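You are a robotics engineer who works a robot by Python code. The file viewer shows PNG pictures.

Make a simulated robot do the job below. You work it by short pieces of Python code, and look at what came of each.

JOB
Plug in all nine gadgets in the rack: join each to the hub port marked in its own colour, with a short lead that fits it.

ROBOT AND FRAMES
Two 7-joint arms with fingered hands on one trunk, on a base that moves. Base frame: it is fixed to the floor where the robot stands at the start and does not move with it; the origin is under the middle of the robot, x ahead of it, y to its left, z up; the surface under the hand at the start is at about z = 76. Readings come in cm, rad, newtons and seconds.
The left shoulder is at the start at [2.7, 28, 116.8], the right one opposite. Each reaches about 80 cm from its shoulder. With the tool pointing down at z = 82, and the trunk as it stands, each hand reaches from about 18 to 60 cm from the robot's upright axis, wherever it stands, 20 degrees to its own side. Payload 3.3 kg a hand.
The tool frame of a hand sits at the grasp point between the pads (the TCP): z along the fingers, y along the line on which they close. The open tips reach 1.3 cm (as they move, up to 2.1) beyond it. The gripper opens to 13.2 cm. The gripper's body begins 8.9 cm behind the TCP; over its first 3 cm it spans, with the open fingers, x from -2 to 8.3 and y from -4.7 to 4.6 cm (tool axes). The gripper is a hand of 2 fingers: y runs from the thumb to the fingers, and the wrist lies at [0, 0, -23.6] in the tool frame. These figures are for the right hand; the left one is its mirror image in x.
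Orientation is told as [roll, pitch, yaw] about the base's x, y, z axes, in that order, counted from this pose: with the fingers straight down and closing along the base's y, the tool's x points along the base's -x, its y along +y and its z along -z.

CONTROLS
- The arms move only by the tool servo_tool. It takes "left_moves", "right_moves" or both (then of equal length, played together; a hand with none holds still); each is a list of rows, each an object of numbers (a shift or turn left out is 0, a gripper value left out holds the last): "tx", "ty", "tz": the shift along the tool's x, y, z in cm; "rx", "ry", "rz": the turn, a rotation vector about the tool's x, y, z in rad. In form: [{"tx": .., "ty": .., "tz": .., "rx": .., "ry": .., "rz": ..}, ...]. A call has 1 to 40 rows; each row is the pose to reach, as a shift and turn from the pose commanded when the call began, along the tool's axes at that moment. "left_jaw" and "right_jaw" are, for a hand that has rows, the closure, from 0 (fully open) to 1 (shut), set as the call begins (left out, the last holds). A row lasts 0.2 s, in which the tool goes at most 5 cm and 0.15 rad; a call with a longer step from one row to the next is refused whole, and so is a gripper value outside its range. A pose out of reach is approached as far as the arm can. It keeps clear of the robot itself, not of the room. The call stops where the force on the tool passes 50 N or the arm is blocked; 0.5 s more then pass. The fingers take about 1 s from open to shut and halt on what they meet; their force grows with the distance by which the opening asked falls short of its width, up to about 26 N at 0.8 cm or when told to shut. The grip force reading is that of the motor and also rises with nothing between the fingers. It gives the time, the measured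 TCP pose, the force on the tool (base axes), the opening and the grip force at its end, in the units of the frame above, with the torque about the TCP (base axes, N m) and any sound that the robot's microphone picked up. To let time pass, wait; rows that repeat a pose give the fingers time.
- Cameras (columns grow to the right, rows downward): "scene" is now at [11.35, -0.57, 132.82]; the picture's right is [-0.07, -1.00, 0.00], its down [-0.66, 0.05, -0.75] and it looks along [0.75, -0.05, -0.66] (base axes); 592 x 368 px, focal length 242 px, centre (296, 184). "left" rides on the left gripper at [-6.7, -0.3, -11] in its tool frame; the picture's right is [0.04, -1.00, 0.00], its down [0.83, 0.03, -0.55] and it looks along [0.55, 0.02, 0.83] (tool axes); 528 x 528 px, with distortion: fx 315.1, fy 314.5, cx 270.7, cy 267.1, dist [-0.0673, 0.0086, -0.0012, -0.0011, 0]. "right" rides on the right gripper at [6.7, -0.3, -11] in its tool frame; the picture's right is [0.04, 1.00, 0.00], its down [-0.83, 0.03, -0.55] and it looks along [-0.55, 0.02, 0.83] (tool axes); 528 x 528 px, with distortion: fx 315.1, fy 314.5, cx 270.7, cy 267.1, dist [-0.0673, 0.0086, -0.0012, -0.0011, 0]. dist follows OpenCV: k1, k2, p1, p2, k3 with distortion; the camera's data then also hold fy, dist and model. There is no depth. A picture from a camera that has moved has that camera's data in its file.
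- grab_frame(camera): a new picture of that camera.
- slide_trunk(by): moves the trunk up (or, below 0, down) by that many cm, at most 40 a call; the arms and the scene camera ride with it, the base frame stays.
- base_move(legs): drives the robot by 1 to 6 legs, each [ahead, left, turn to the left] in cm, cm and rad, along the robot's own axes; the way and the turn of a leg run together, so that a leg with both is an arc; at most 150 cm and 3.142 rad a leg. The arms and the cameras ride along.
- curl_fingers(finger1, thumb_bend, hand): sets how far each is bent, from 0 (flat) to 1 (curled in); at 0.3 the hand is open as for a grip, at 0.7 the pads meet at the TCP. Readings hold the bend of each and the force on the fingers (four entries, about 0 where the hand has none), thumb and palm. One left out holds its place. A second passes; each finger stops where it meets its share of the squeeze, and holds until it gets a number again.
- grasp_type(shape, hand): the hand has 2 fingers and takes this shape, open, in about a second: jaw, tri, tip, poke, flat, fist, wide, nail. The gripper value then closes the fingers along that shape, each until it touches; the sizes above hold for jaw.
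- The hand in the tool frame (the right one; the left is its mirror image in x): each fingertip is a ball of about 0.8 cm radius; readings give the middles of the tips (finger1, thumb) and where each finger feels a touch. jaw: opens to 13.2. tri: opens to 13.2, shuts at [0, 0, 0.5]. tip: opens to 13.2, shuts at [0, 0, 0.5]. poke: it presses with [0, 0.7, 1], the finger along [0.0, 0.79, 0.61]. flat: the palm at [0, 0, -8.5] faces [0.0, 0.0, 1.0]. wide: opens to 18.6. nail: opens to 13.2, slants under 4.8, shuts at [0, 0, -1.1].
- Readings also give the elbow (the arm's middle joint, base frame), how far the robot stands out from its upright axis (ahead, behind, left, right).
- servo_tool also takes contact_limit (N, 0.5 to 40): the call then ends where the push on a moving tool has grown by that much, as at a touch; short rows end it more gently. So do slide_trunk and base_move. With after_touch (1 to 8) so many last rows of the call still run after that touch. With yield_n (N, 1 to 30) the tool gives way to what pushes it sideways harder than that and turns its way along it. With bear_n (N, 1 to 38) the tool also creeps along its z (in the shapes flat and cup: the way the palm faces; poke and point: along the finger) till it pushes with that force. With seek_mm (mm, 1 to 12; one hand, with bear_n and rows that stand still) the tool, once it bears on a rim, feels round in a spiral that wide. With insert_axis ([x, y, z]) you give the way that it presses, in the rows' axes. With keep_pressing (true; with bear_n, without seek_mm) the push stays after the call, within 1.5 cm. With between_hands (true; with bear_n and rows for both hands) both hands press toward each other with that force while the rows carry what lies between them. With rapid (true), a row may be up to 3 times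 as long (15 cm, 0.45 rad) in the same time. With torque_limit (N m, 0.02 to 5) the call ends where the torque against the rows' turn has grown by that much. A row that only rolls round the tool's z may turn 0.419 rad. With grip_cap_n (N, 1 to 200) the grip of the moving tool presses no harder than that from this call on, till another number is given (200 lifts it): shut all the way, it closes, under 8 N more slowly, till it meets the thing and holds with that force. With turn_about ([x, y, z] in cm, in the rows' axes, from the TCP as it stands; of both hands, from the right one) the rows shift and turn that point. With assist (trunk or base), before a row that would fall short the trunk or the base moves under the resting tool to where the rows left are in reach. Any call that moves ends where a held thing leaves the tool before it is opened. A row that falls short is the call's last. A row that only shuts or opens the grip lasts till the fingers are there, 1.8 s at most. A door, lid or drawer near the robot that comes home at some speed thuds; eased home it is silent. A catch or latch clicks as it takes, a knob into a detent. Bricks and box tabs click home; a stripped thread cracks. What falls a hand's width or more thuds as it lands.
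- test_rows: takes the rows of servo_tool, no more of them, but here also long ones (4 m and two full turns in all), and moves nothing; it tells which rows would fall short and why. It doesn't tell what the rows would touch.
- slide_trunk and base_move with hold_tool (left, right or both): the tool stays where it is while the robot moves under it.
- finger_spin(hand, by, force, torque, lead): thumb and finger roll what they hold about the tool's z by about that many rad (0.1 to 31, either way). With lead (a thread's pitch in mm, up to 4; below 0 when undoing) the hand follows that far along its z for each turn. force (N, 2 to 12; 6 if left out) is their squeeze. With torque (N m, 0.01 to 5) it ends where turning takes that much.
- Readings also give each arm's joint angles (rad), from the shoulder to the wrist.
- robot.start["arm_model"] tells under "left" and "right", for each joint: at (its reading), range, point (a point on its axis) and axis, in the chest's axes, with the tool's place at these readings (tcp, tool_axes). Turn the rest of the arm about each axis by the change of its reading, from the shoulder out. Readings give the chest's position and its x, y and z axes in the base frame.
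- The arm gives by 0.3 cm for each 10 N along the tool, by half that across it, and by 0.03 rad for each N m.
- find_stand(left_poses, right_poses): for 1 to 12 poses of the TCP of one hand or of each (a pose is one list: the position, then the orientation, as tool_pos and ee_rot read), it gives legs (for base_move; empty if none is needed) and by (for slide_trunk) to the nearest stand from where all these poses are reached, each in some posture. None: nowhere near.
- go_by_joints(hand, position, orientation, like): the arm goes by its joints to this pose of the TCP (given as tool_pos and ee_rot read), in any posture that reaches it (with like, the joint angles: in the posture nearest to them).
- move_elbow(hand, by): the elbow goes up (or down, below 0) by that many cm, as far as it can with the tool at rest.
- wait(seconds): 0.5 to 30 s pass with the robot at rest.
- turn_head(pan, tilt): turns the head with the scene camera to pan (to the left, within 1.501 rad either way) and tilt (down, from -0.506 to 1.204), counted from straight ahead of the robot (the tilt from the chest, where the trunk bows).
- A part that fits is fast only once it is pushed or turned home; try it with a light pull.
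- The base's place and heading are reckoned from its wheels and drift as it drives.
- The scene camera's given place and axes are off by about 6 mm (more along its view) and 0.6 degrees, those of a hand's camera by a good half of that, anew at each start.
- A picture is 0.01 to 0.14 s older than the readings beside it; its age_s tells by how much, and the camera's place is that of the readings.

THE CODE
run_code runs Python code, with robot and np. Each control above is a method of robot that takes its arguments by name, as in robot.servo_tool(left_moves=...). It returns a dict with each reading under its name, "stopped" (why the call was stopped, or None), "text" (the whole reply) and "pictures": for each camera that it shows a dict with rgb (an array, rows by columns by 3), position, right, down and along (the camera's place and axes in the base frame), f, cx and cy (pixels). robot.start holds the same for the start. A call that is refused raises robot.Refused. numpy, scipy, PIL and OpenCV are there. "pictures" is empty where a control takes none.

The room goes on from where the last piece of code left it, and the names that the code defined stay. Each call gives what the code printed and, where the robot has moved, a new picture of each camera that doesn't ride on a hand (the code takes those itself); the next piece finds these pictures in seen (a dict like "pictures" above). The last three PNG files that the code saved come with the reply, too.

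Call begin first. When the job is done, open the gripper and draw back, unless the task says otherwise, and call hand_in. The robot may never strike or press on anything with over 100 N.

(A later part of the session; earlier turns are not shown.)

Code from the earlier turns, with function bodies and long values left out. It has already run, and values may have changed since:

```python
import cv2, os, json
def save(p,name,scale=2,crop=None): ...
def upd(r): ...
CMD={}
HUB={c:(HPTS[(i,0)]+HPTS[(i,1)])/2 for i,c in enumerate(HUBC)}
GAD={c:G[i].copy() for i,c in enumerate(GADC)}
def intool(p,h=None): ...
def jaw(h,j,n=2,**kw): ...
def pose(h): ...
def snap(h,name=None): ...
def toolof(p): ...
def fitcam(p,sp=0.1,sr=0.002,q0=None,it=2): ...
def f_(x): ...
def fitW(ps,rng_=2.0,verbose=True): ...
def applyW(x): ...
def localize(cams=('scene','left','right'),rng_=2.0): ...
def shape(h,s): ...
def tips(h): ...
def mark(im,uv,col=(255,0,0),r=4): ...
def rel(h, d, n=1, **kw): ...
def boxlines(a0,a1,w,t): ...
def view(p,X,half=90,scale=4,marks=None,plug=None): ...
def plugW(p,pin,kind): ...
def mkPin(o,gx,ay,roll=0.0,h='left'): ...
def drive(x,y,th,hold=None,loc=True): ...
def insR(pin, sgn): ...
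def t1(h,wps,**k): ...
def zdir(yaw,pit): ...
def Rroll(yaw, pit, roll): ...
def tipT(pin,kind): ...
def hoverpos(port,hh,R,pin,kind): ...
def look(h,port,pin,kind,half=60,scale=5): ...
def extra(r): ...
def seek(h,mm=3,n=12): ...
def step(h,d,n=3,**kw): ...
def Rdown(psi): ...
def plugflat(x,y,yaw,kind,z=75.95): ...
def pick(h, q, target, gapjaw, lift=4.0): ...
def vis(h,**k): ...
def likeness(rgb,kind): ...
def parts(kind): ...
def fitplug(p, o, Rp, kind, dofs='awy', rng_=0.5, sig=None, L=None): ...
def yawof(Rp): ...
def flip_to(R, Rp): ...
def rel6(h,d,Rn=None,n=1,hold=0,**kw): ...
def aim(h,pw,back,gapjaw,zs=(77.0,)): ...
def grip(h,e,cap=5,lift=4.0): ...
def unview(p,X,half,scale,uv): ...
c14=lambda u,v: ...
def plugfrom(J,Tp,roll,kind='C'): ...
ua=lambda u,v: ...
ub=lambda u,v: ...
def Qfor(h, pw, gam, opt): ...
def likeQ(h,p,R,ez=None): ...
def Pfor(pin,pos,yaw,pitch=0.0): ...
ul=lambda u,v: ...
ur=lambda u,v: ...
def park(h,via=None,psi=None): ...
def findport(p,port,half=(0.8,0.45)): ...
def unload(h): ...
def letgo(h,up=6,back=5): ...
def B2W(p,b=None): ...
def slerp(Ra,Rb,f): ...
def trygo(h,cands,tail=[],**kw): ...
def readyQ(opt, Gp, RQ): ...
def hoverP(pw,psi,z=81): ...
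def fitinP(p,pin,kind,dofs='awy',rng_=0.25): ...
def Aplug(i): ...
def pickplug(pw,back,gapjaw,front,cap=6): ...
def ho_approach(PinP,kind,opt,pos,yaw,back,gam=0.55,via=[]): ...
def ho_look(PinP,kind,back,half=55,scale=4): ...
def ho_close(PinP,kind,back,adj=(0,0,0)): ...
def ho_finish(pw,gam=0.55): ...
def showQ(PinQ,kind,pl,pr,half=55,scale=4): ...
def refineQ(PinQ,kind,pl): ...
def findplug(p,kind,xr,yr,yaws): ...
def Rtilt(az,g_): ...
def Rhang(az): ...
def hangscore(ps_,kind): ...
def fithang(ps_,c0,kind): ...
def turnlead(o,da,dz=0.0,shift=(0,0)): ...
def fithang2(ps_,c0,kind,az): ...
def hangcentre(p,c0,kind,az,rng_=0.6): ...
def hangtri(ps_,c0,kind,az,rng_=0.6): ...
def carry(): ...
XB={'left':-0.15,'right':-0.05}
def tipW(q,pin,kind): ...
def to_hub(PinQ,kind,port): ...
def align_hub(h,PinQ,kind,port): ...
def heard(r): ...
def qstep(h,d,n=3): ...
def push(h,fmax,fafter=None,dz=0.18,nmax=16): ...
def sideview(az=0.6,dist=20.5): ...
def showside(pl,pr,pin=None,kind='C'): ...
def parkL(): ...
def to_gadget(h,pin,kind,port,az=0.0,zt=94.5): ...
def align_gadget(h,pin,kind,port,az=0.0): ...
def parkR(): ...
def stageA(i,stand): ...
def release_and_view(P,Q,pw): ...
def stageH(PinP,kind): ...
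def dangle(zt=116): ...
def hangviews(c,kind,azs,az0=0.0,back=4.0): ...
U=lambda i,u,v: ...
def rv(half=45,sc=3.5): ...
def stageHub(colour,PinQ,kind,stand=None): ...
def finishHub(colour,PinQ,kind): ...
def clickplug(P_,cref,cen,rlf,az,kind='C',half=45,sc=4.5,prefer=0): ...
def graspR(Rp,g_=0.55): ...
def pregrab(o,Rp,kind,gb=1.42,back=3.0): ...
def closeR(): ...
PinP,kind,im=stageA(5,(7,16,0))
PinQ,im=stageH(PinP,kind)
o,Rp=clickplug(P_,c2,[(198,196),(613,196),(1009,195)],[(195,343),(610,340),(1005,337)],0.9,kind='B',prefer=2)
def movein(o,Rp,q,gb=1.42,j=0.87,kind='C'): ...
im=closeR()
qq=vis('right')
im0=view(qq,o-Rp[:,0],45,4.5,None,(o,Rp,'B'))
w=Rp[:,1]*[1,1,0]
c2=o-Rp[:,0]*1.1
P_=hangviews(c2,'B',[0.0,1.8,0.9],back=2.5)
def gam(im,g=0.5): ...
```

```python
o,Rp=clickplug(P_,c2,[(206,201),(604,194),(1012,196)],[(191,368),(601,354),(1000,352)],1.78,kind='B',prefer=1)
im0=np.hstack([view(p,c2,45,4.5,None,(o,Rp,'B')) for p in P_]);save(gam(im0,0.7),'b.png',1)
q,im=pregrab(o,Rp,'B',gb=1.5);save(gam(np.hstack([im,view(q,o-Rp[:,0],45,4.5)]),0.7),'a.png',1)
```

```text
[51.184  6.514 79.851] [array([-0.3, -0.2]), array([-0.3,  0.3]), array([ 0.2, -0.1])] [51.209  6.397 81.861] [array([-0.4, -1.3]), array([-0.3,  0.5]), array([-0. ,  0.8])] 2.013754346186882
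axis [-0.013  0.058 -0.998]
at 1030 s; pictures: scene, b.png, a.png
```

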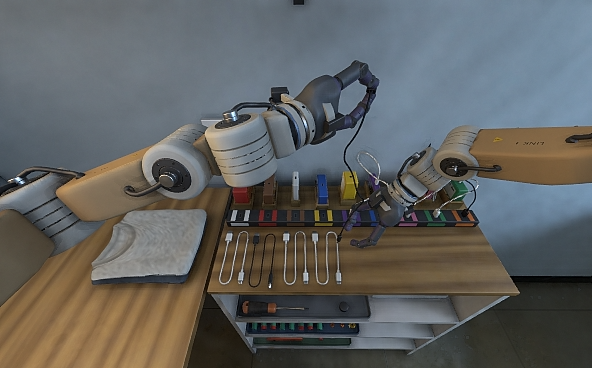

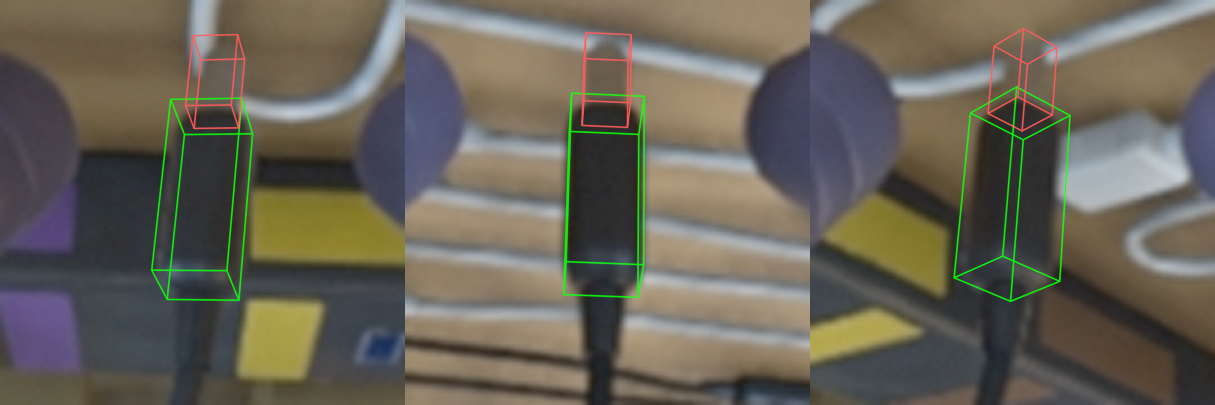

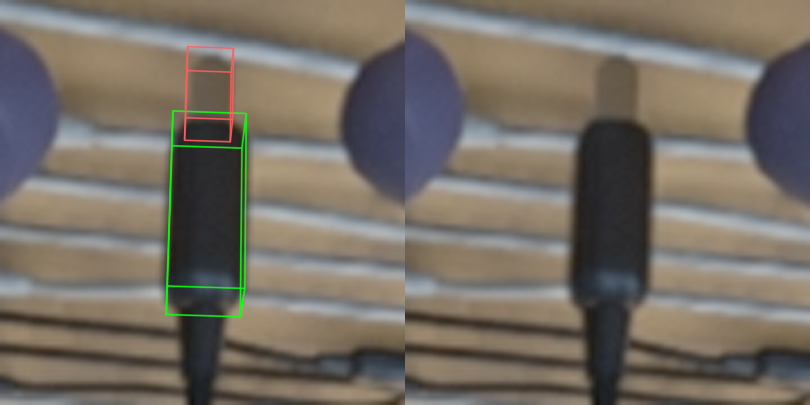

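```python
q,im=movein(o-Rp[:,1]*0.06,Rp,q,gb=1.55,j=0.86,kind='B')
im2=closeR();save(gam(np.hstack([im,cv2.resize(im2,(405,405))]),0.7),'a.png',1)
```

```text
[]
in tool [ 0.973 -0.002  1.905]
{'right_finger_gap': 0.0, 'right_gripper_force': 3.7, 'right_finger forces': [0.0, 0.0, 0.1, 0.1, 0.0, 0.0], 'right_fingertips': [[0.04, 0.59, 0.47], [0.02, -0.69, 0.42]]}
at 1037 s; pictures: scene, a.png
```

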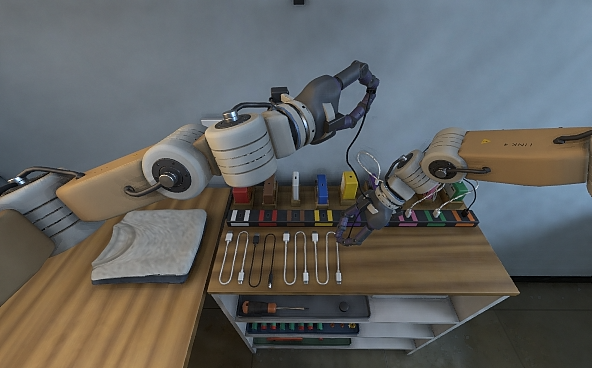

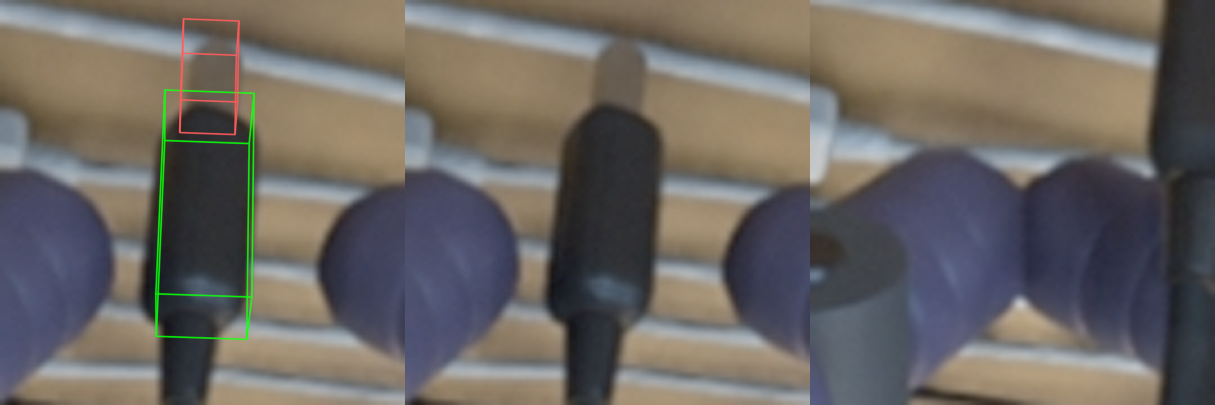

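```python
jaw('right',0.78,n=3,grip_cap_n=200)
upd(robot.wait(seconds=1))
w=Rp[:,1]*[1,1,0];rel('right',-w*4.5+[0,0,1],n=5,hold=2)
upd(robot.wait(seconds=4))
c2=o-Rp[:,0]*1.1
P_=hangviews(c2,'B',[1.6,0.9,0.2],back=3.5)
save(gam(np.hstack([view(p,c2,45,4.5) for p in P_]),0.6),'b.png',1)
s=snap('scene');save(gam(np.hstack([P_[2]['rgb'],cv2.resize(view(s,c2+[0,0,12],66,4),(528,528))]),0.8),'a.png',1)
```

```text
at 1053 s; pictures: scene, b.png, a.png
```

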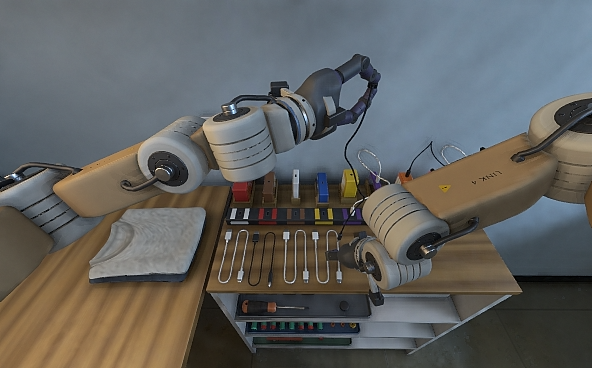

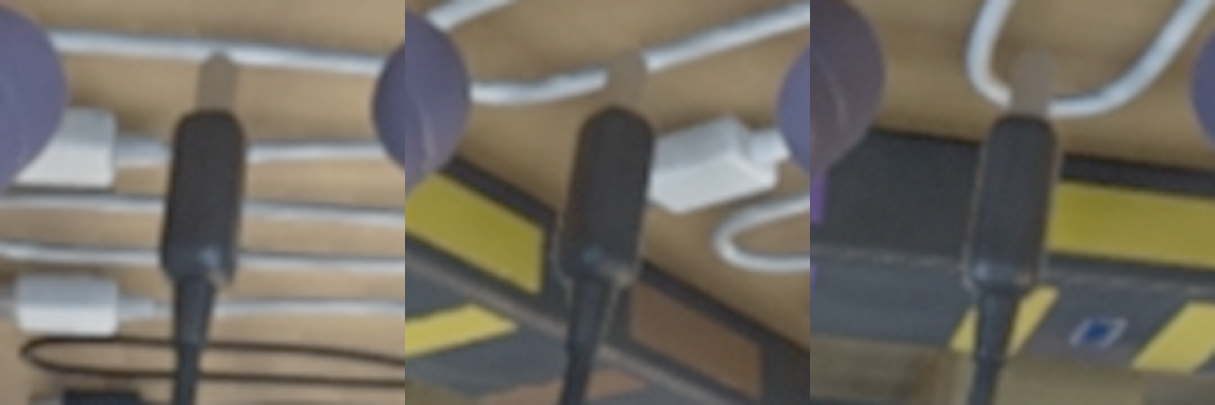

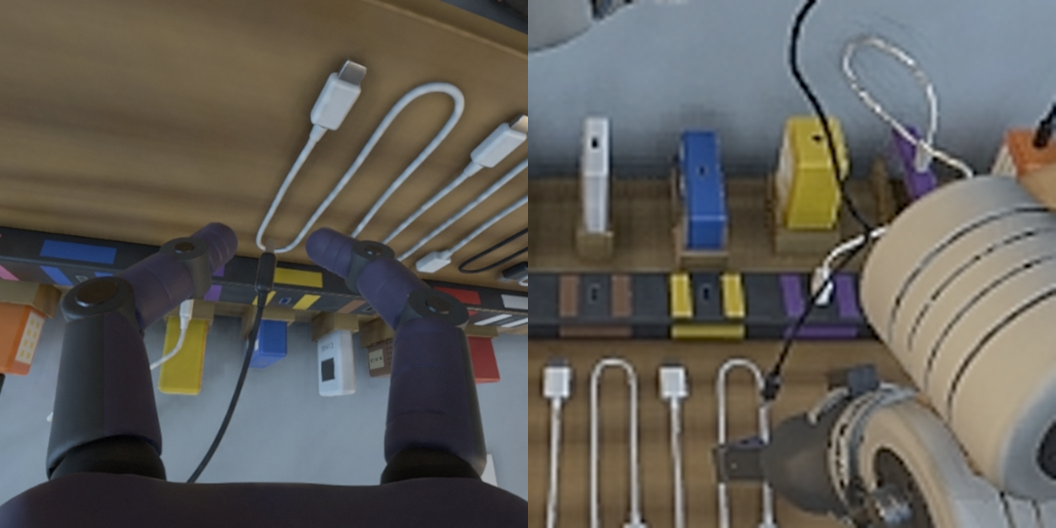

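```python
o,Rp=clickplug(P_,c2,[(203,200),(606,199),(1013,204)],[(189,346),(579,347),(990,360)],0.2,kind='B',prefer=2)
im0=np.hstack([view(p,c2,45,4.5,None,(o,Rp,'B')) for p in P_]);save(gam(im0,0.7),'b.png',1)
q,im=pregrab(o,Rp,'B',gb=1.4,back=2.0)
q,im2=movein(o,Rp,q,gb=1.4,j=0.86,kind='B')
save(gam(np.hstack([im,im2]),0.6),'a.png',1)
```

```text
[51.221  6.451 79.781] [array([ 0.1, -0.2]), array([-0.2,  0.6]), array([ 0. , -0.3])] [51.367  6.248 81.738] [array([-0.2, -0. ]), array([0.3, 0.8]), array([-0.3, -0.8])] 1.973139427803846
axis [-0.074  0.103 -0.992]
[]
in tool [ 0.72  -0.005  1.66 ]
at 1057 s; pictures: scene, b.png, a.png
```

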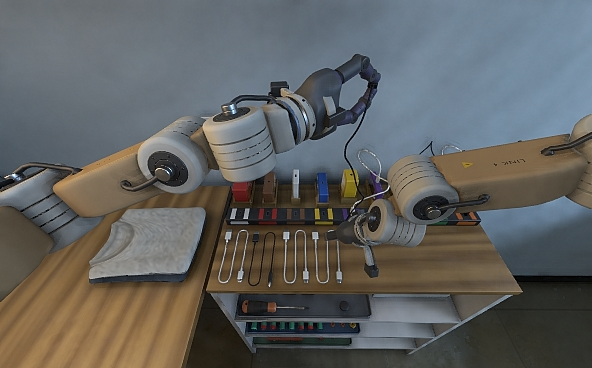

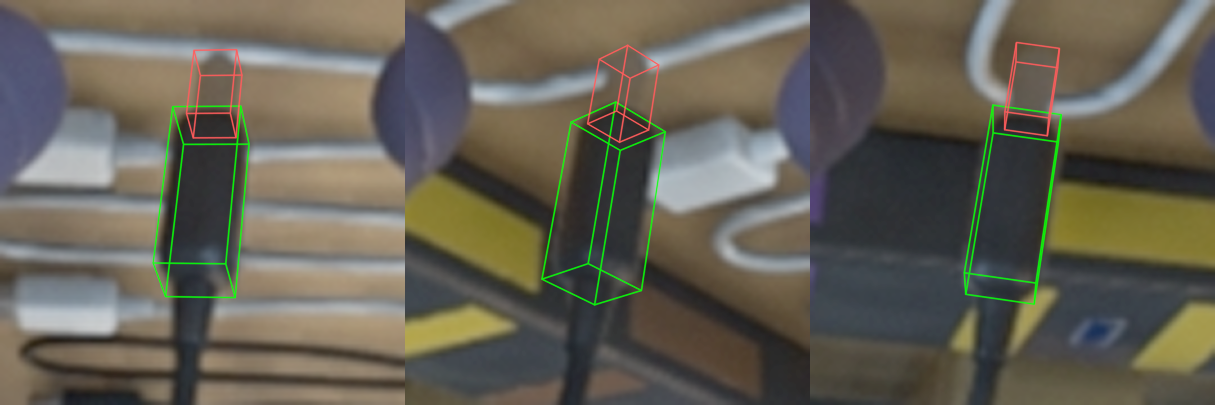

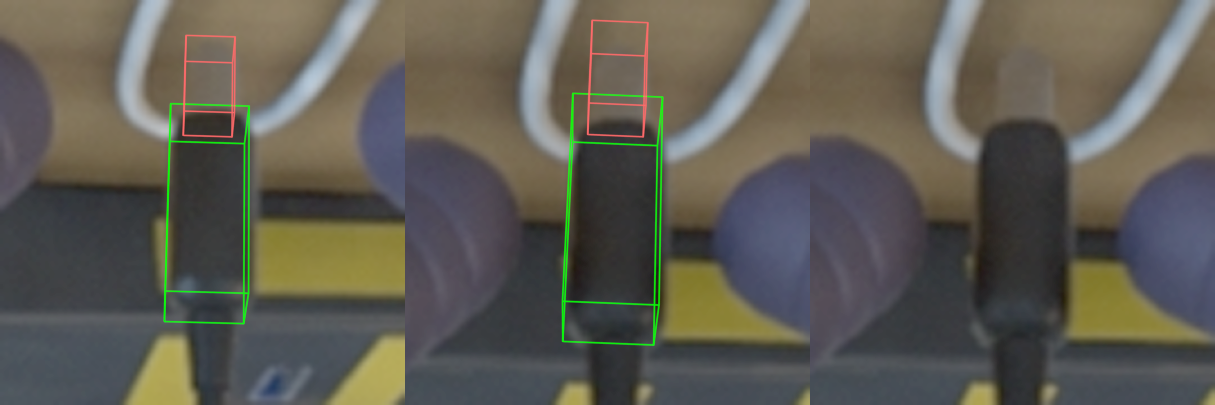

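```python
im2=closeR();save(gam(im2,0.6),'a.png',1.5)
```

```text
{'right_finger_gap': 0.38, 'right_gripper_force': 3.5, 'right_finger forces': [3.7, 0.0, 0.1, 0.0, 3.8, 0.0], 'right_fingertips': [[-0.01, 0.99, 0.45], [0.07, -0.95, 0.35]], 'right_touch': [[-0.04, 0.67, 0.53], [-0.03, -0.21, 0.42]]}
at 1059 s; pictures: scene, a.png
```

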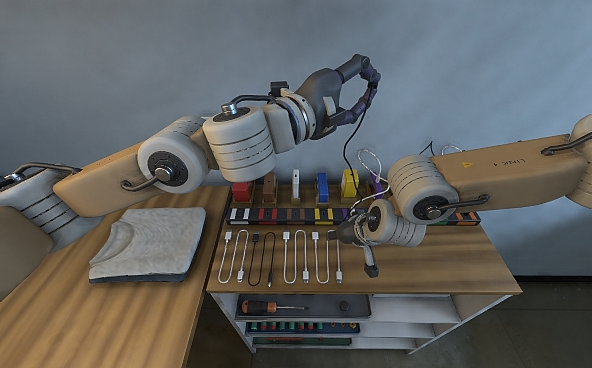

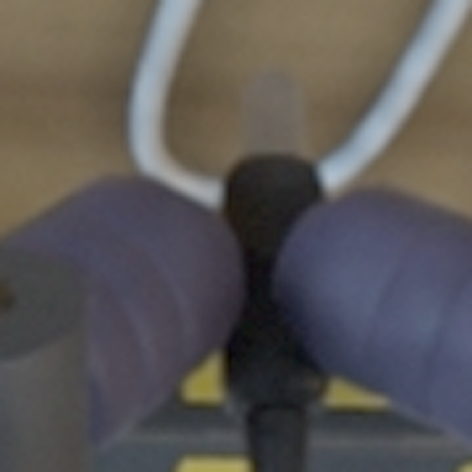

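```python
jaw('right',0.86,n=3,grip_cap_n=200);upd(robot.wait(seconds=1.5))
q1=vis('right');im1=view(q1,o-Rp[:,0],45,4.5,None,(o,Rp,'B'))
rel('right',Rp[:,1]*0.25,hold=3)
q=vis('right');tv,Rv=toolof(q);print(Rv.T@(o-tv))
save(gam(np.hstack([im1,view(q,o-Rp[:,0],45,4.5,None,(o,Rp,'B')),view(q,o-Rp[:,0],45,4.5)]),0.6),'a.png',1)
```

```text
[ 0.976 -0.082  1.513]
at 1063 s; pictures: scene, a.png
```

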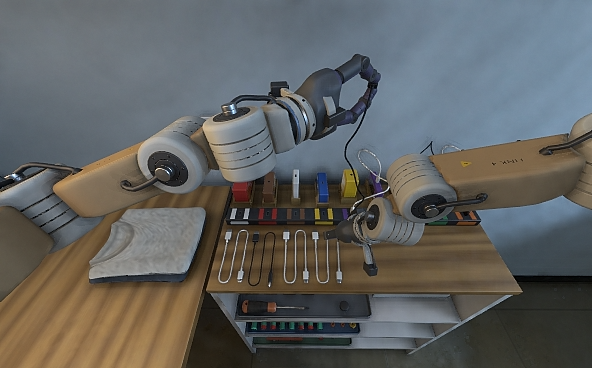

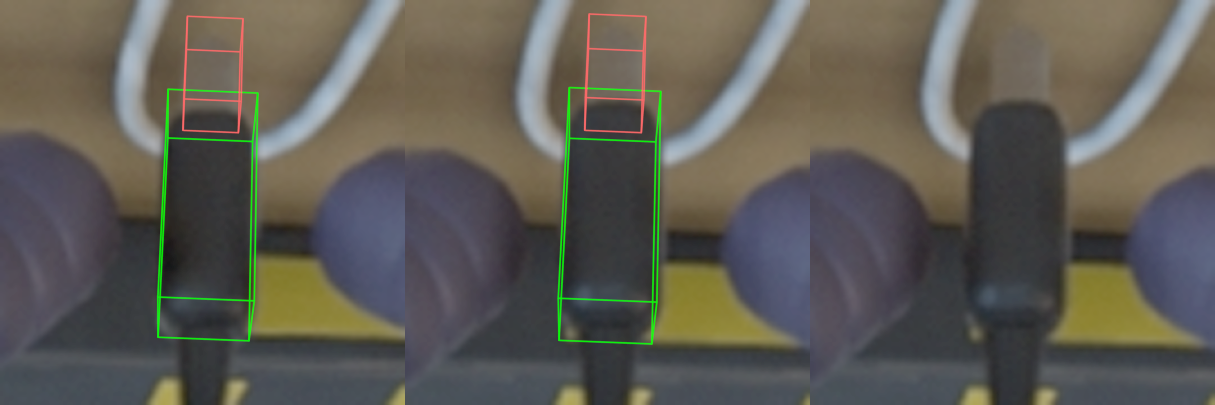

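```python
im2=closeR();save(gam(im2,0.6),'a.png',1.5)
```

```text
{'right_finger_gap': 0.0, 'right_gripper_force': 3.7, 'right_finger forces': [0.0, 0.0, 0.0, 0.0, 0.0, 0.0], 'right_fingertips': [[-0.04, 0.68, 0.49], [-0.03, -0.67, 0.64]]}
at 1065 s; pictures: scene, a.png
```

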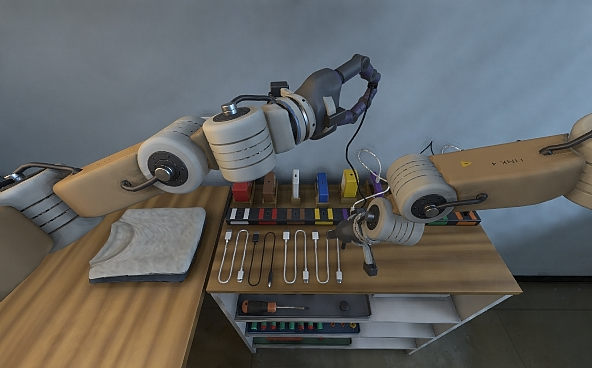

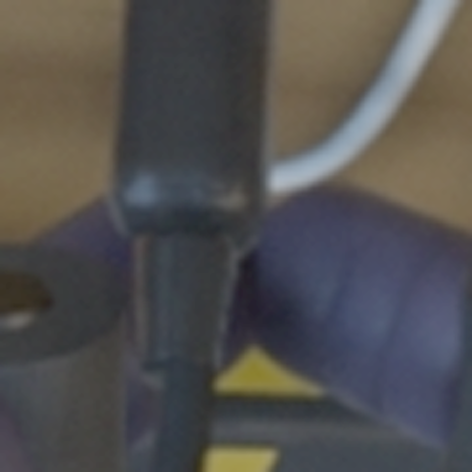

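```python
jaw('right',0.82,n=3,grip_cap_n=200)
rel('right',-Rp[:,1]*0.2,hold=3)
upd(robot.wait(seconds=4))
jaw('right',0.86,n=3)
def rvg(half=45,sc=4.5):
    p=snap('right');im=gam(view(intool(p),[0.45,0,1.0],half,sc),0.6).copy()
    for y in range(0,im.shape[0],50): cv2.line(im,(0,y),(12,y),(255,255,0),1)
    return im
ims=[rvg()];upd(robot.wait(seconds=1.3));ims.append(rvg())
print(pose('right')[0])
save(np.hstack(ims+[gam(view(intool(q),[0.45,0,1.0],45,4.5),0.6)]),'a.png',1)
```

```text
[51.188  6.527 80.51 ]
at 1077 s; pictures: scene, a.png
```

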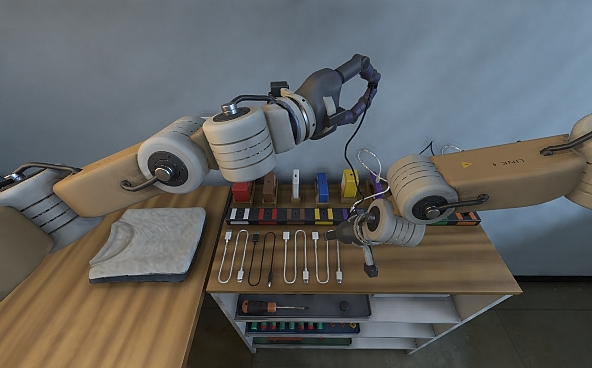

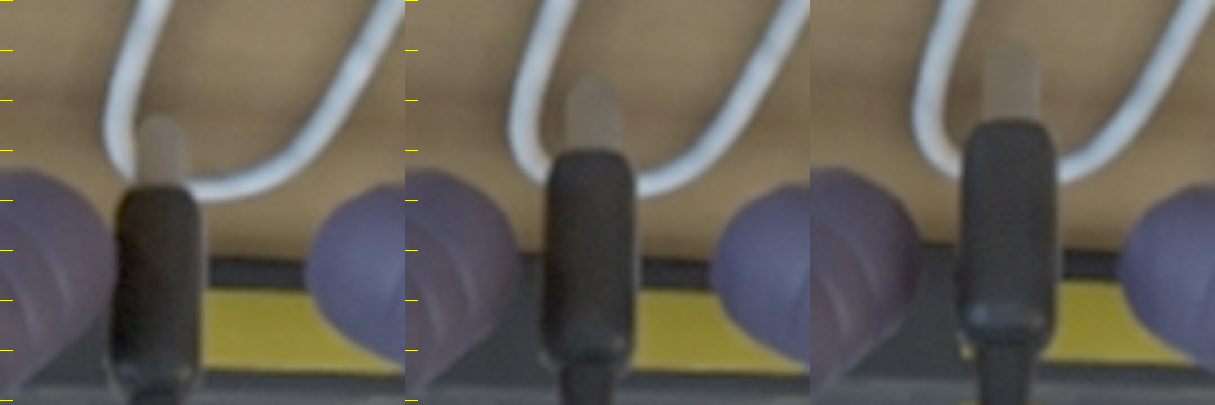

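```python
upd(robot.wait(seconds=25))
ims=[]
for i in range(4):
    ims.append(rvg()[:,80:330]);upd(robot.wait(seconds=0.5))
save(np.hstack(ims),'a.png',1)
```

```text
at 1105 s; pictures: scene, a.png
```

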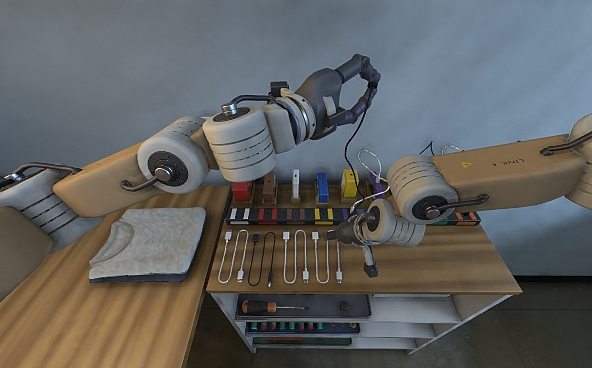

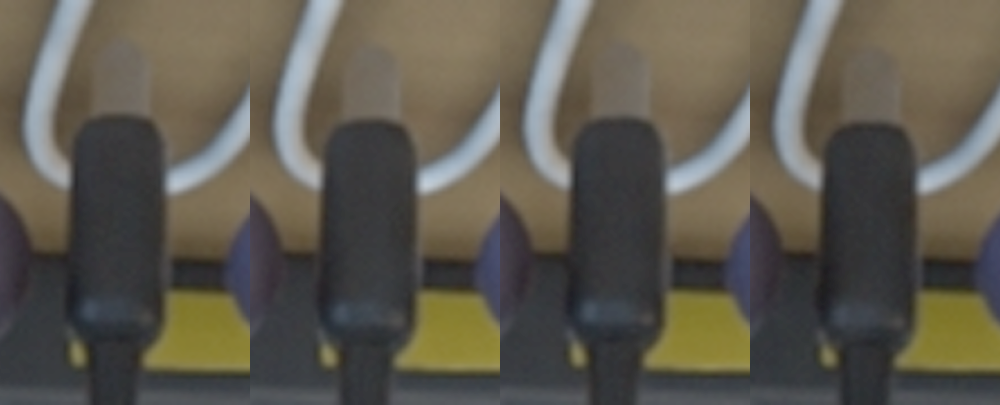

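```python
jaw('right',0.8,n=3)
w=Rp[:,1]*[1,1,0];rel('right',-w*4.5+[0,0,1],n=6,hold=2)
upd(robot.wait(seconds=10))
c2=o-Rp[:,0]*1.1
P_=hangviews(c2,'B',[-0.35,1.45,0.2],back=4.0)
save(gam(np.hstack([view(p,c2,45,4.5) for p in P_]),0.6),'b.png',1)
save(gam(np.hstack([view(p,c2,45,4.5,None,(o,Rp,'B')) for p in P_]),0.6),'a.png',1)
```

```text
at 1127 s; pictures: scene, b.png, a.png
```

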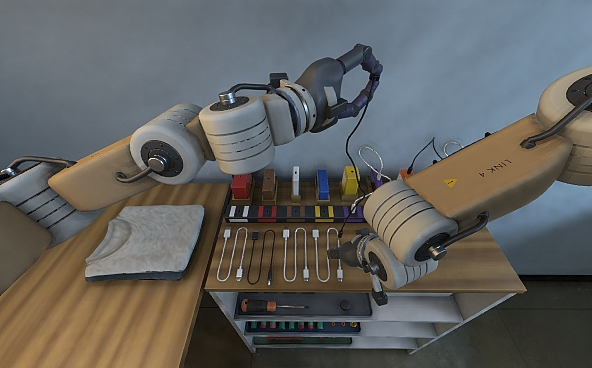

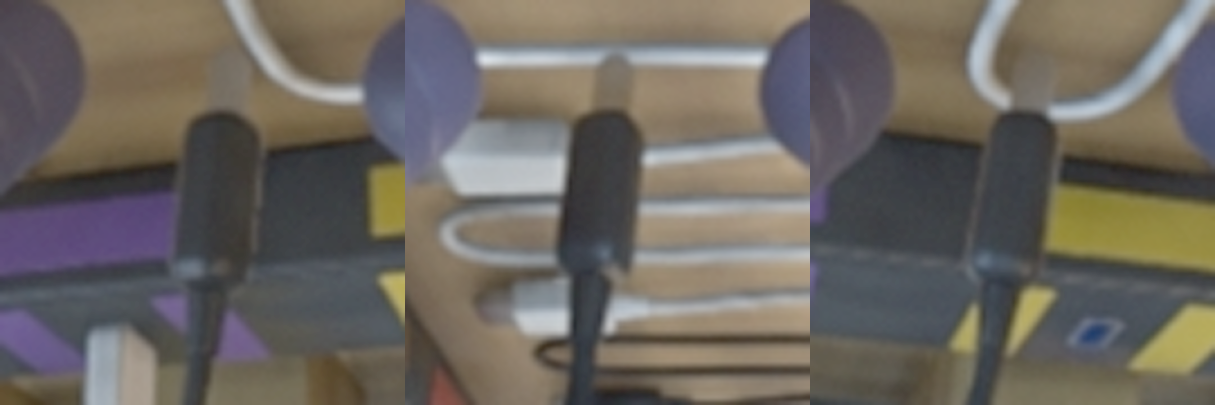

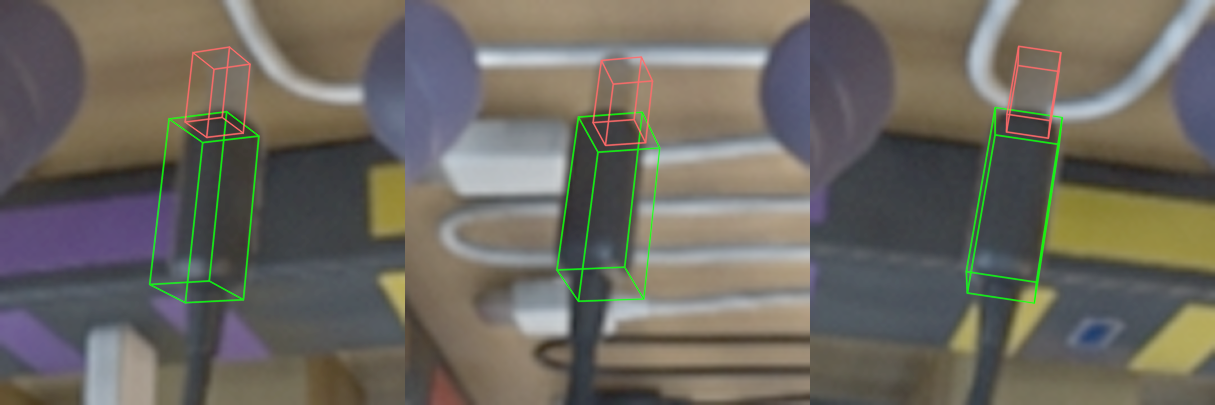

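```python
print(robot.wait(seconds=0.5).get('chest'))
o,Rp=clickplug(P_,c2,[(216,198),(599,195),(1014,198)],[(199,354),(584,345),(991,357)],0.2,kind='B',prefer=2)
q,im=pregrab(o,Rp,'B',gb=1.4,back=2.0)
q,im2=movein(o,Rp,q,gb=1.4,j=0.87,kind='B')
upd(robot.wait(seconds=12))
ims=[]
for i in range(3):
    q=vis('right');ims.append(gam(view(q,o-Rp[:,0],45,4.5,None,(o,Rp,'B')),0.6));upd(robot.wait(seconds=0.5))
tv,Rv=toolof(q);print(Rv.T@(o-tv))
save(np.hstack(ims),'a.png',1)
```

```text
None
[51.392  6.509 79.615] [array([-0.4,  0.3]), array([-0.2, -0.1]), array([ 0.5, -0.2])] [51.496  6.315 81.68 ] [array([-0.3,  0.7]), array([-0.2,  0.1]), array([ 0.4, -0.9])] 2.076808613419208
axis [-0.05   0.094 -0.994]
[]
in tool [ 0.891 -0.04   1.685]
[ 0.888 -0.06   1.687]
at 1146 s; pictures: scene, a.png
```

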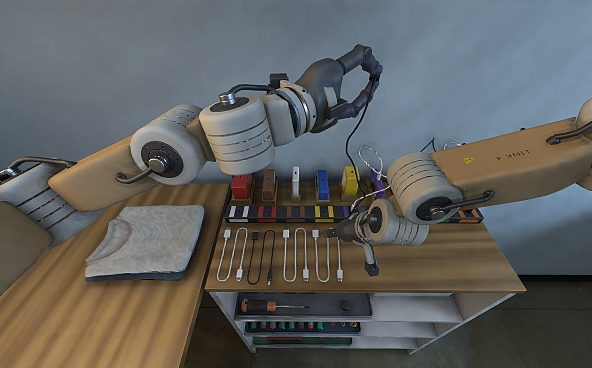

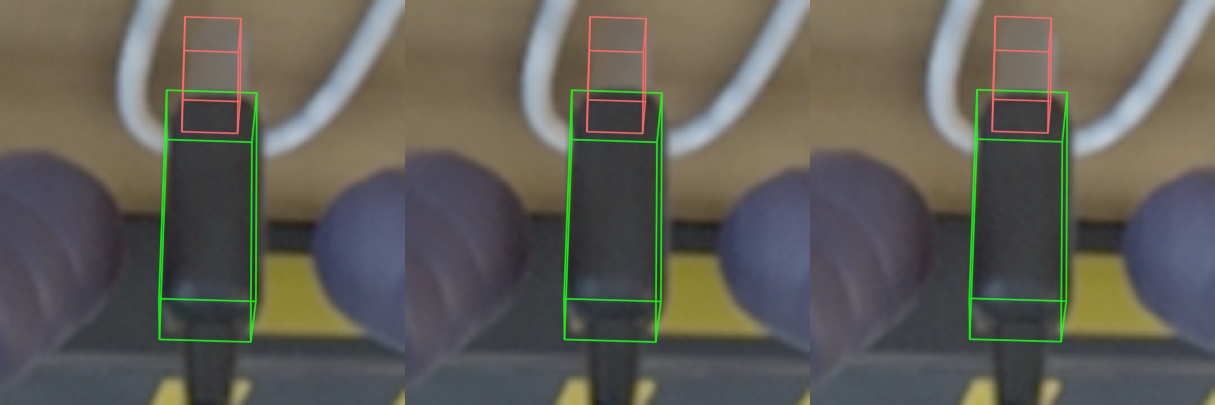

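```python
rel('right',-Rp[:,1]*0.24,hold=4)
upd(robot.wait(seconds=1))
q=vis('right');tv,Rv=toolof(q);print(Rv.T@(o-tv));im1=rvg()
im2=closeR();save(np.hstack([im1,rvg()]),'a.png',1)
```

```text
[ 0.623 -0.079  1.828]
{'right_finger_gap': 0.62, 'right_gripper_force': 4.0, 'right_finger forces': [3.8, 0.0, 0.0, 0.0, 3.8, 0.0], 'right_fingertips': [[0.0, 1.15, 0.51], [0.02, -1.03, 0.5]], 'right_touch': [[0.03, 0.56, 0.46], [0.04, -0.4, 0.49]]}
at 1150 s; pictures: scene, a.png
```

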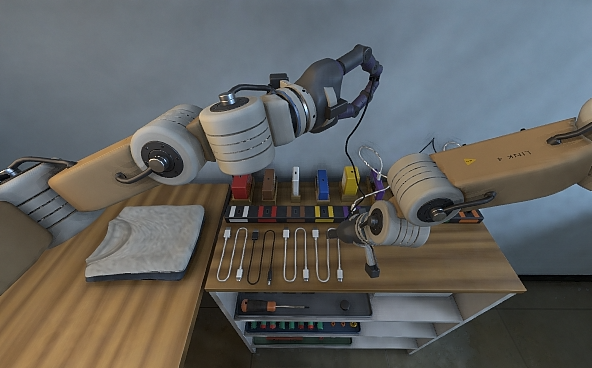

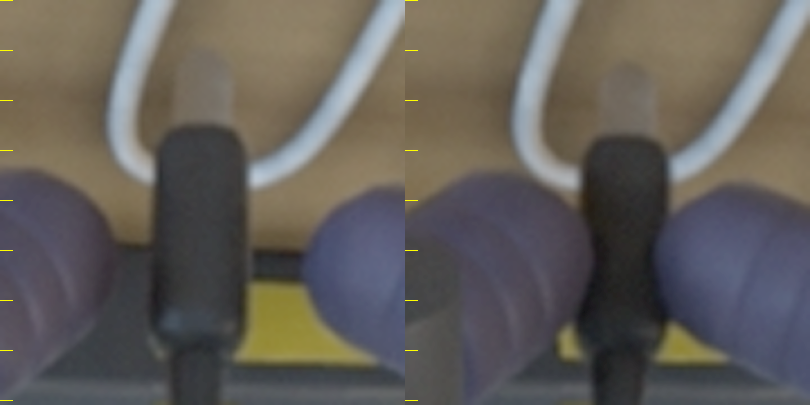

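```python
ims=[]
for f in(10,22):
    r=jaw('right',1.0,n=4,grip_cap_n=f);print(r['right_finger_gap'],r.get('right_touch'),r['right_finger forces']);ims.append(rvg())
upd(robot.wait(seconds=3));ims.append(rvg())
save(np.hstack(ims),'a.png',1)
```

```text
0.61 [[-0.1, 0.48, 0.45], [-0.06, -0.42, 0.41]] [8.4, 0.0, 0.0, 0.1, 8.6, 0.0]
0.57 [[0.05, 0.6, 0.49], [0.06, -0.39, 0.4]] [19.1, 0.0, 0.0, 0.1, 19.3, 0.1]
at 1154 s; pictures: scene, a.png
```

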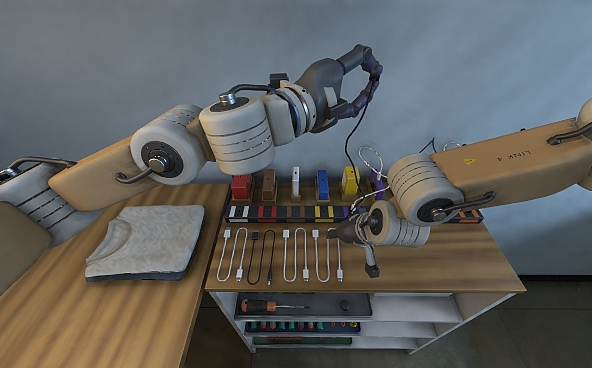

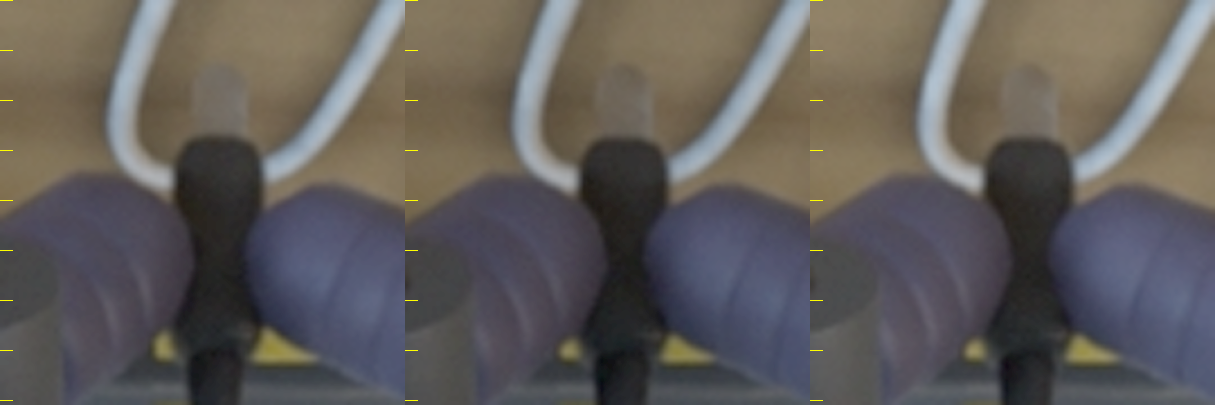

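```python
r=robot.wait(seconds=0.5);upd(r)
print({k:v for k,v in r.items() if 'chest' in k or 'trunk' in k})
print({k:v for k,v in robot.start.items() if 'chest' in k or 'trunk' in k})
```

```text
{'trunk travel left (down, up)': [-43.8, 32.3], 'chest position': [7.52, 16.24, 115.41], 'chest axes': [[0.9989, 0.018, -0.0423], [-0.018, 0.9998, 0.0003], [0.0423, 0.0005, 0.9991]]}
{'trunk travel left (down, up)': [-45.0, 31.1], 'chest position': [1.02, 0.07, 116.87], 'chest axes': [[0.9993, 0.0, -0.0368], [0.0, 1.0, -0.0005], [0.0368, 0.0005, 0.9993]]}
at 1155 s; pictures: scene
```

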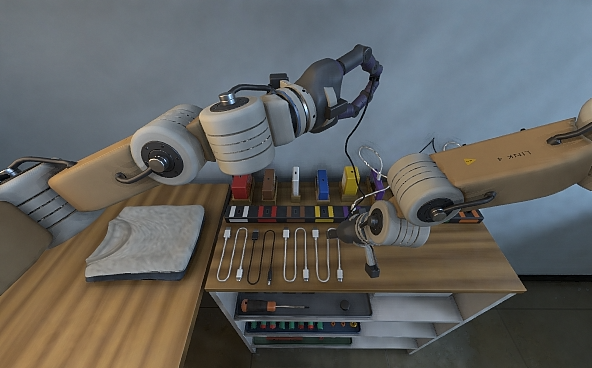

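```python
def trunk0():
    r=robot.wait(seconds=0.5);d=r['trunk travel left (down, up)'][1]-31.1
    if abs(d)>0.5:
        upd(robot.slide_trunk(by=float(d)));CMD.clear();print('trunk',d)
trunk0()
PinQ,ent,ims=stageHub('yellow',PinQ,kind)
print(ent,PinQ);save(rvg(),'b.png',1);save(gam(np.hstack(ims),0.6),'a.png',1)
```

```text
trunk 1.1999999999999957
W corr [-0.066 -0.104 -0.002] [('scene', 207), ('left', 116), ('right', 99)]
base [ 6.682 -0.326  0.008]
refine dy -0.05 slope -0.05 a [-0.517 -0.033  0.855]
tip-port [-0.115 -0.03   0.483] axis [-0.001 -0.003 -1.   ] fit (78, 0.20751391657926532)
[z 81.51 F -0.3 -0.1 -0.1] [z 81.34 F 0.1 -0.1 0.9] [z 81.27 F -0.3 -0.2 3.2] [z 81.24 F -0.5 0.6 5.6] [z 81.12 F -2.0 0.8 10.3] 
tip-port [-0.055 -0.09  -0.041] axis [ 0.004 -0.005 -1.   ] fit (72, 0.20778966037625535)
False (array([-0.859,  0.295,  1.64 ]), array([[-0.517,  0.856, -0.017],
       [-0.033,  0.   ,  0.999],
       [ 0.855,  0.518,  0.028]]))
at 1181 s; pictures: scene, b.png, a.png
```

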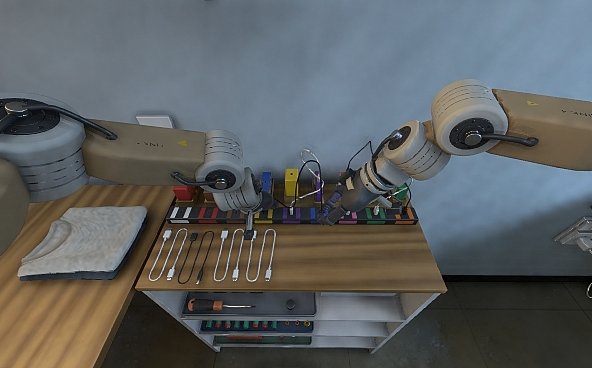

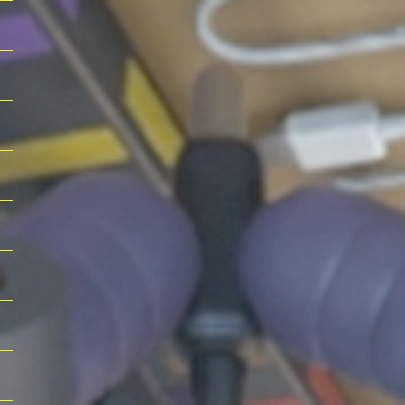

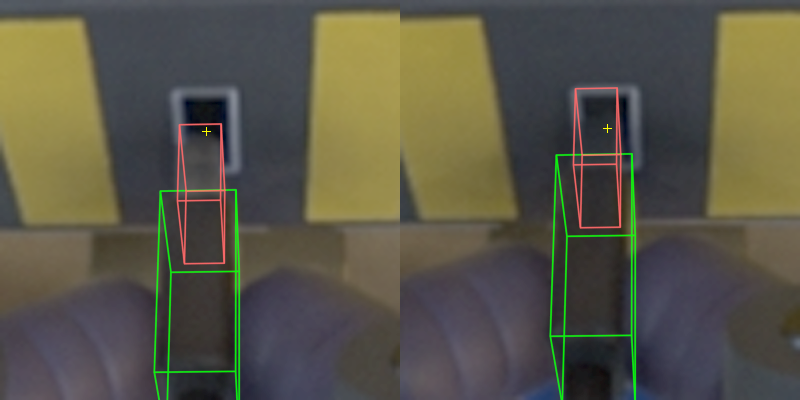

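```python
port=HUB['yellow']
qstep('left',[0,0,0.55]);rel('left',[0,0.1,0],hold=2)
d,im0,q=look('left',port,PinQ,kind,40,5)
push('left',6);d,im,q=look('left',port,PinQ,kind,40,5)
save(gam(np.hstack([im0,im,view(q,port+[0,0,0.7],40,5)]),0.6),'a.png',1)
```

```text
[z 81.39 F -0.1 -0.4 0.4] tip-port [-0.151  0.06   0.091] axis [ 0.001 -0.003 -1.   ] fit (68, 0.21376639767461053)
[z 81.33 F -0.9 -0.3 2.7] [z 81.29 F -1.5 -0.2 6.2] 
tip-port [-0.124  0.066 -0.044] axis [ 0.001 -0.005 -1.   ] fit (76, 0.20905426270745436)
at 1185 s; pictures: scene, a.png
```

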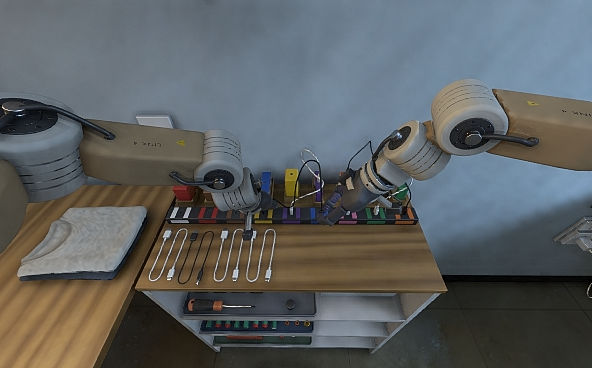

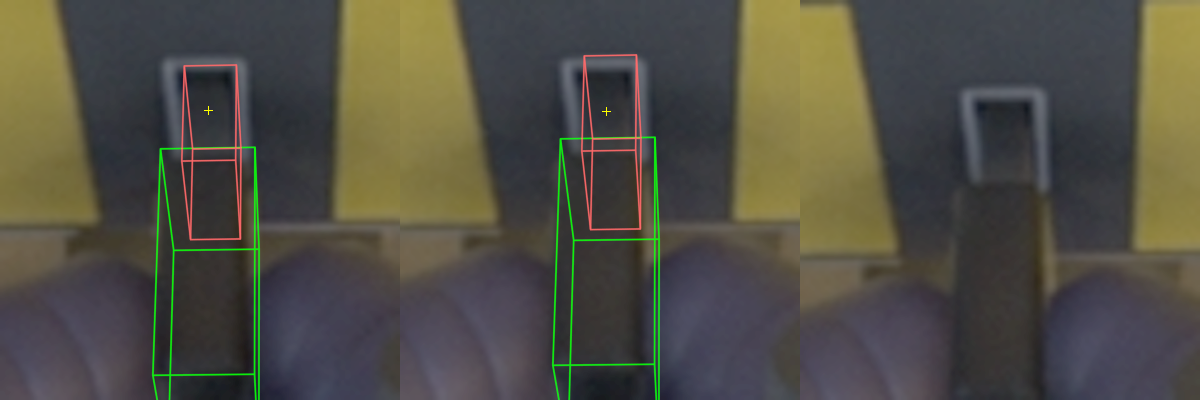

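```python
qstep('left',[0,0,0.3]);r=seek('left',3,10)
d,im,q=look('left',port,PinQ,kind,40,5)
print(r['left_finger forces'],r['left_finger_gap'])
save(gam(np.hstack([im,view(q,port+[0,0,0.7],40,5)]),0.6),'a.png',1)
```

```text
[z 81.35 F -0.6 -0.8 0.3] left t 1202.7 pos [58.53, 11.16, 80.87] rot [0.05, 0.543, -3.104] F [-0.8, -1.8, 7.4] gap 0.57 gf 25.8 stop None
['the left tool went since the first touch: [0.15, 0.14, -0.46]'] [-0.7, -0.27, 5.07] [-0.1, 0.05, -0.05]
tip-port [ 0.009  0.161 -0.488] axis [-0.002 -0.009 -1.   ] fit (74, 0.22799859265329733)
[25.9, 0.1, 0.0, 0.1, 23.8, 0.1] 0.57
at 1203 s; pictures: scene, a.png
```

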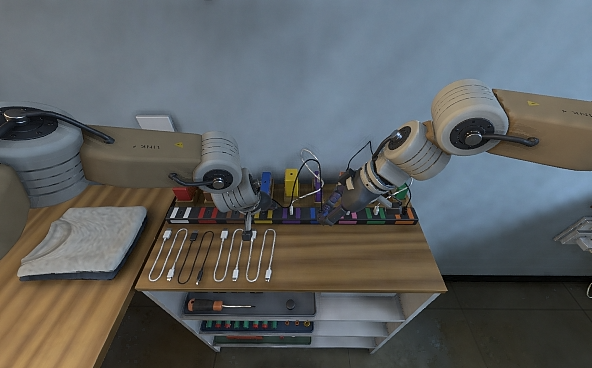

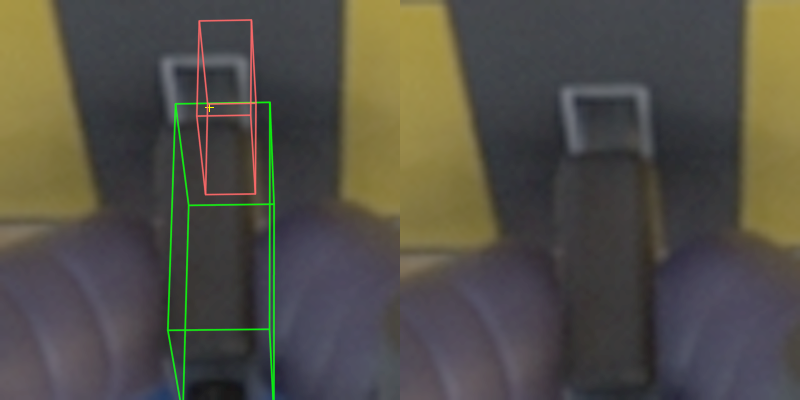

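```python
XB['left']=-0.05
ok,im=finishHub('yellow',PinQ,kind);print(ok);save(gam(im,0.6),'a.png',1)
```

```text
[z 80.85 F -1.9 -1.7 10.4] [z 80.62 F -1.7 -0.4 14.1] [z 80.36 F -0.2 -1.6 10.6 ['heard: snap']] [z 80.31 F -1.1 -0.3 13.0] [z 80.25 F -2.2 0.4 17.1] 
tip-port [-0.073  0.08  -1.01 ] axis [ 0.002 -0.009 -1.   ] fit (60, 0.2450083678376268)
step [0.  0.  0.8] pos [59.267 10.447 80.36 ] F [-1.63, -1.48, 1.91] M [-0.04, -0.03, 0.02] [] 
left t 1213.0 pos [55.05, 11.31, 90.32] rot [0.044, 0.538, -3.106] F [-0.3, 0.0, 0.0] gap 2.45 gf 0.1 stop None
True
at 1213 s; pictures: scene, a.png
```

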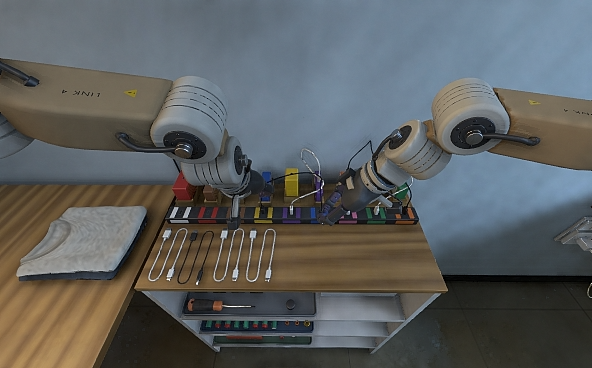

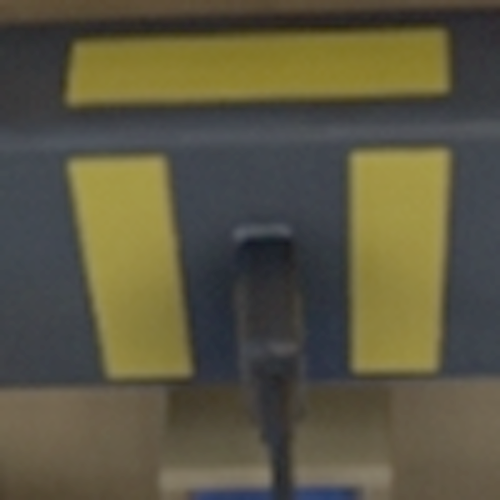

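```python
pl,pr=sideview()
PinR=mkPin([0.5,0.15,1.8],0.55,0.0,h='right')
save(gam(showside(pl,pr,PinR,'B'),0.6),'a.png',1)
```

```text
at 1219 s; pictures: scene, a.png
```

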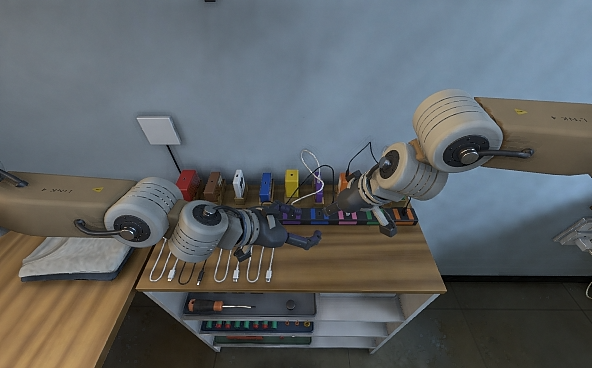

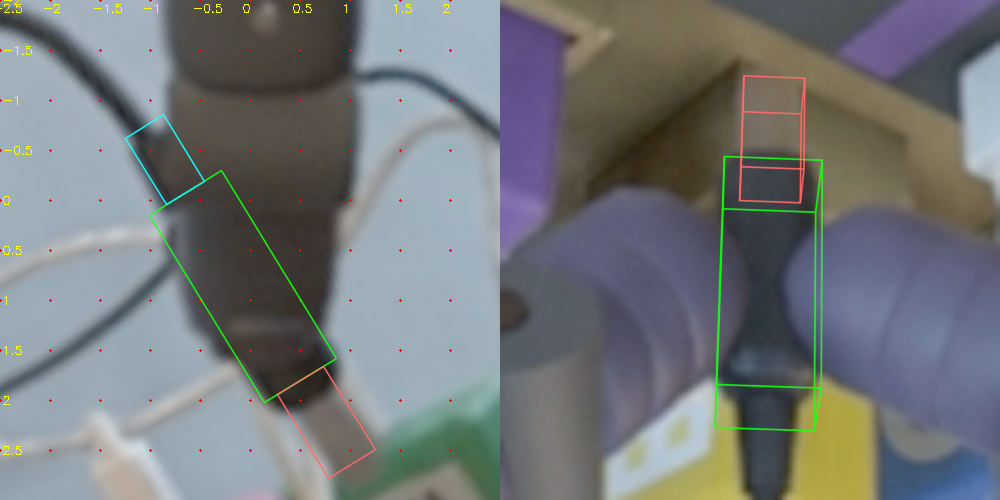

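```python
PinR=mkPin([0.5,0.09,1.95],0.57,-0.015,h='right')
im0=showside(pl,pr,PinR,'B')
parkL()
p_,R_=pose('right');assert trygo('right',[[(p_+[0,0,6],R_)]],step=2)
port=GAD['yellow'];drive(7,port[1]+9.5,0,hold='right')
to_gadget('right',PinR,'B',port,az=0,zt=96.5)
q=snap('right');save(gam(im0,0.6),'b.png',1);save(view(q,port+[0,0,0.7],70,4,[(port,(255,255,0))],plugW(q,PinR,'B')),'a.png',1)
```

```text
W corr [-0.167 -0.038 -0.002] [('scene', 226), ('left', 187), ('right', 189)]
base [ 6.886 11.419  0.008]
at 1230 s; pictures: scene, b.png, a.png
```

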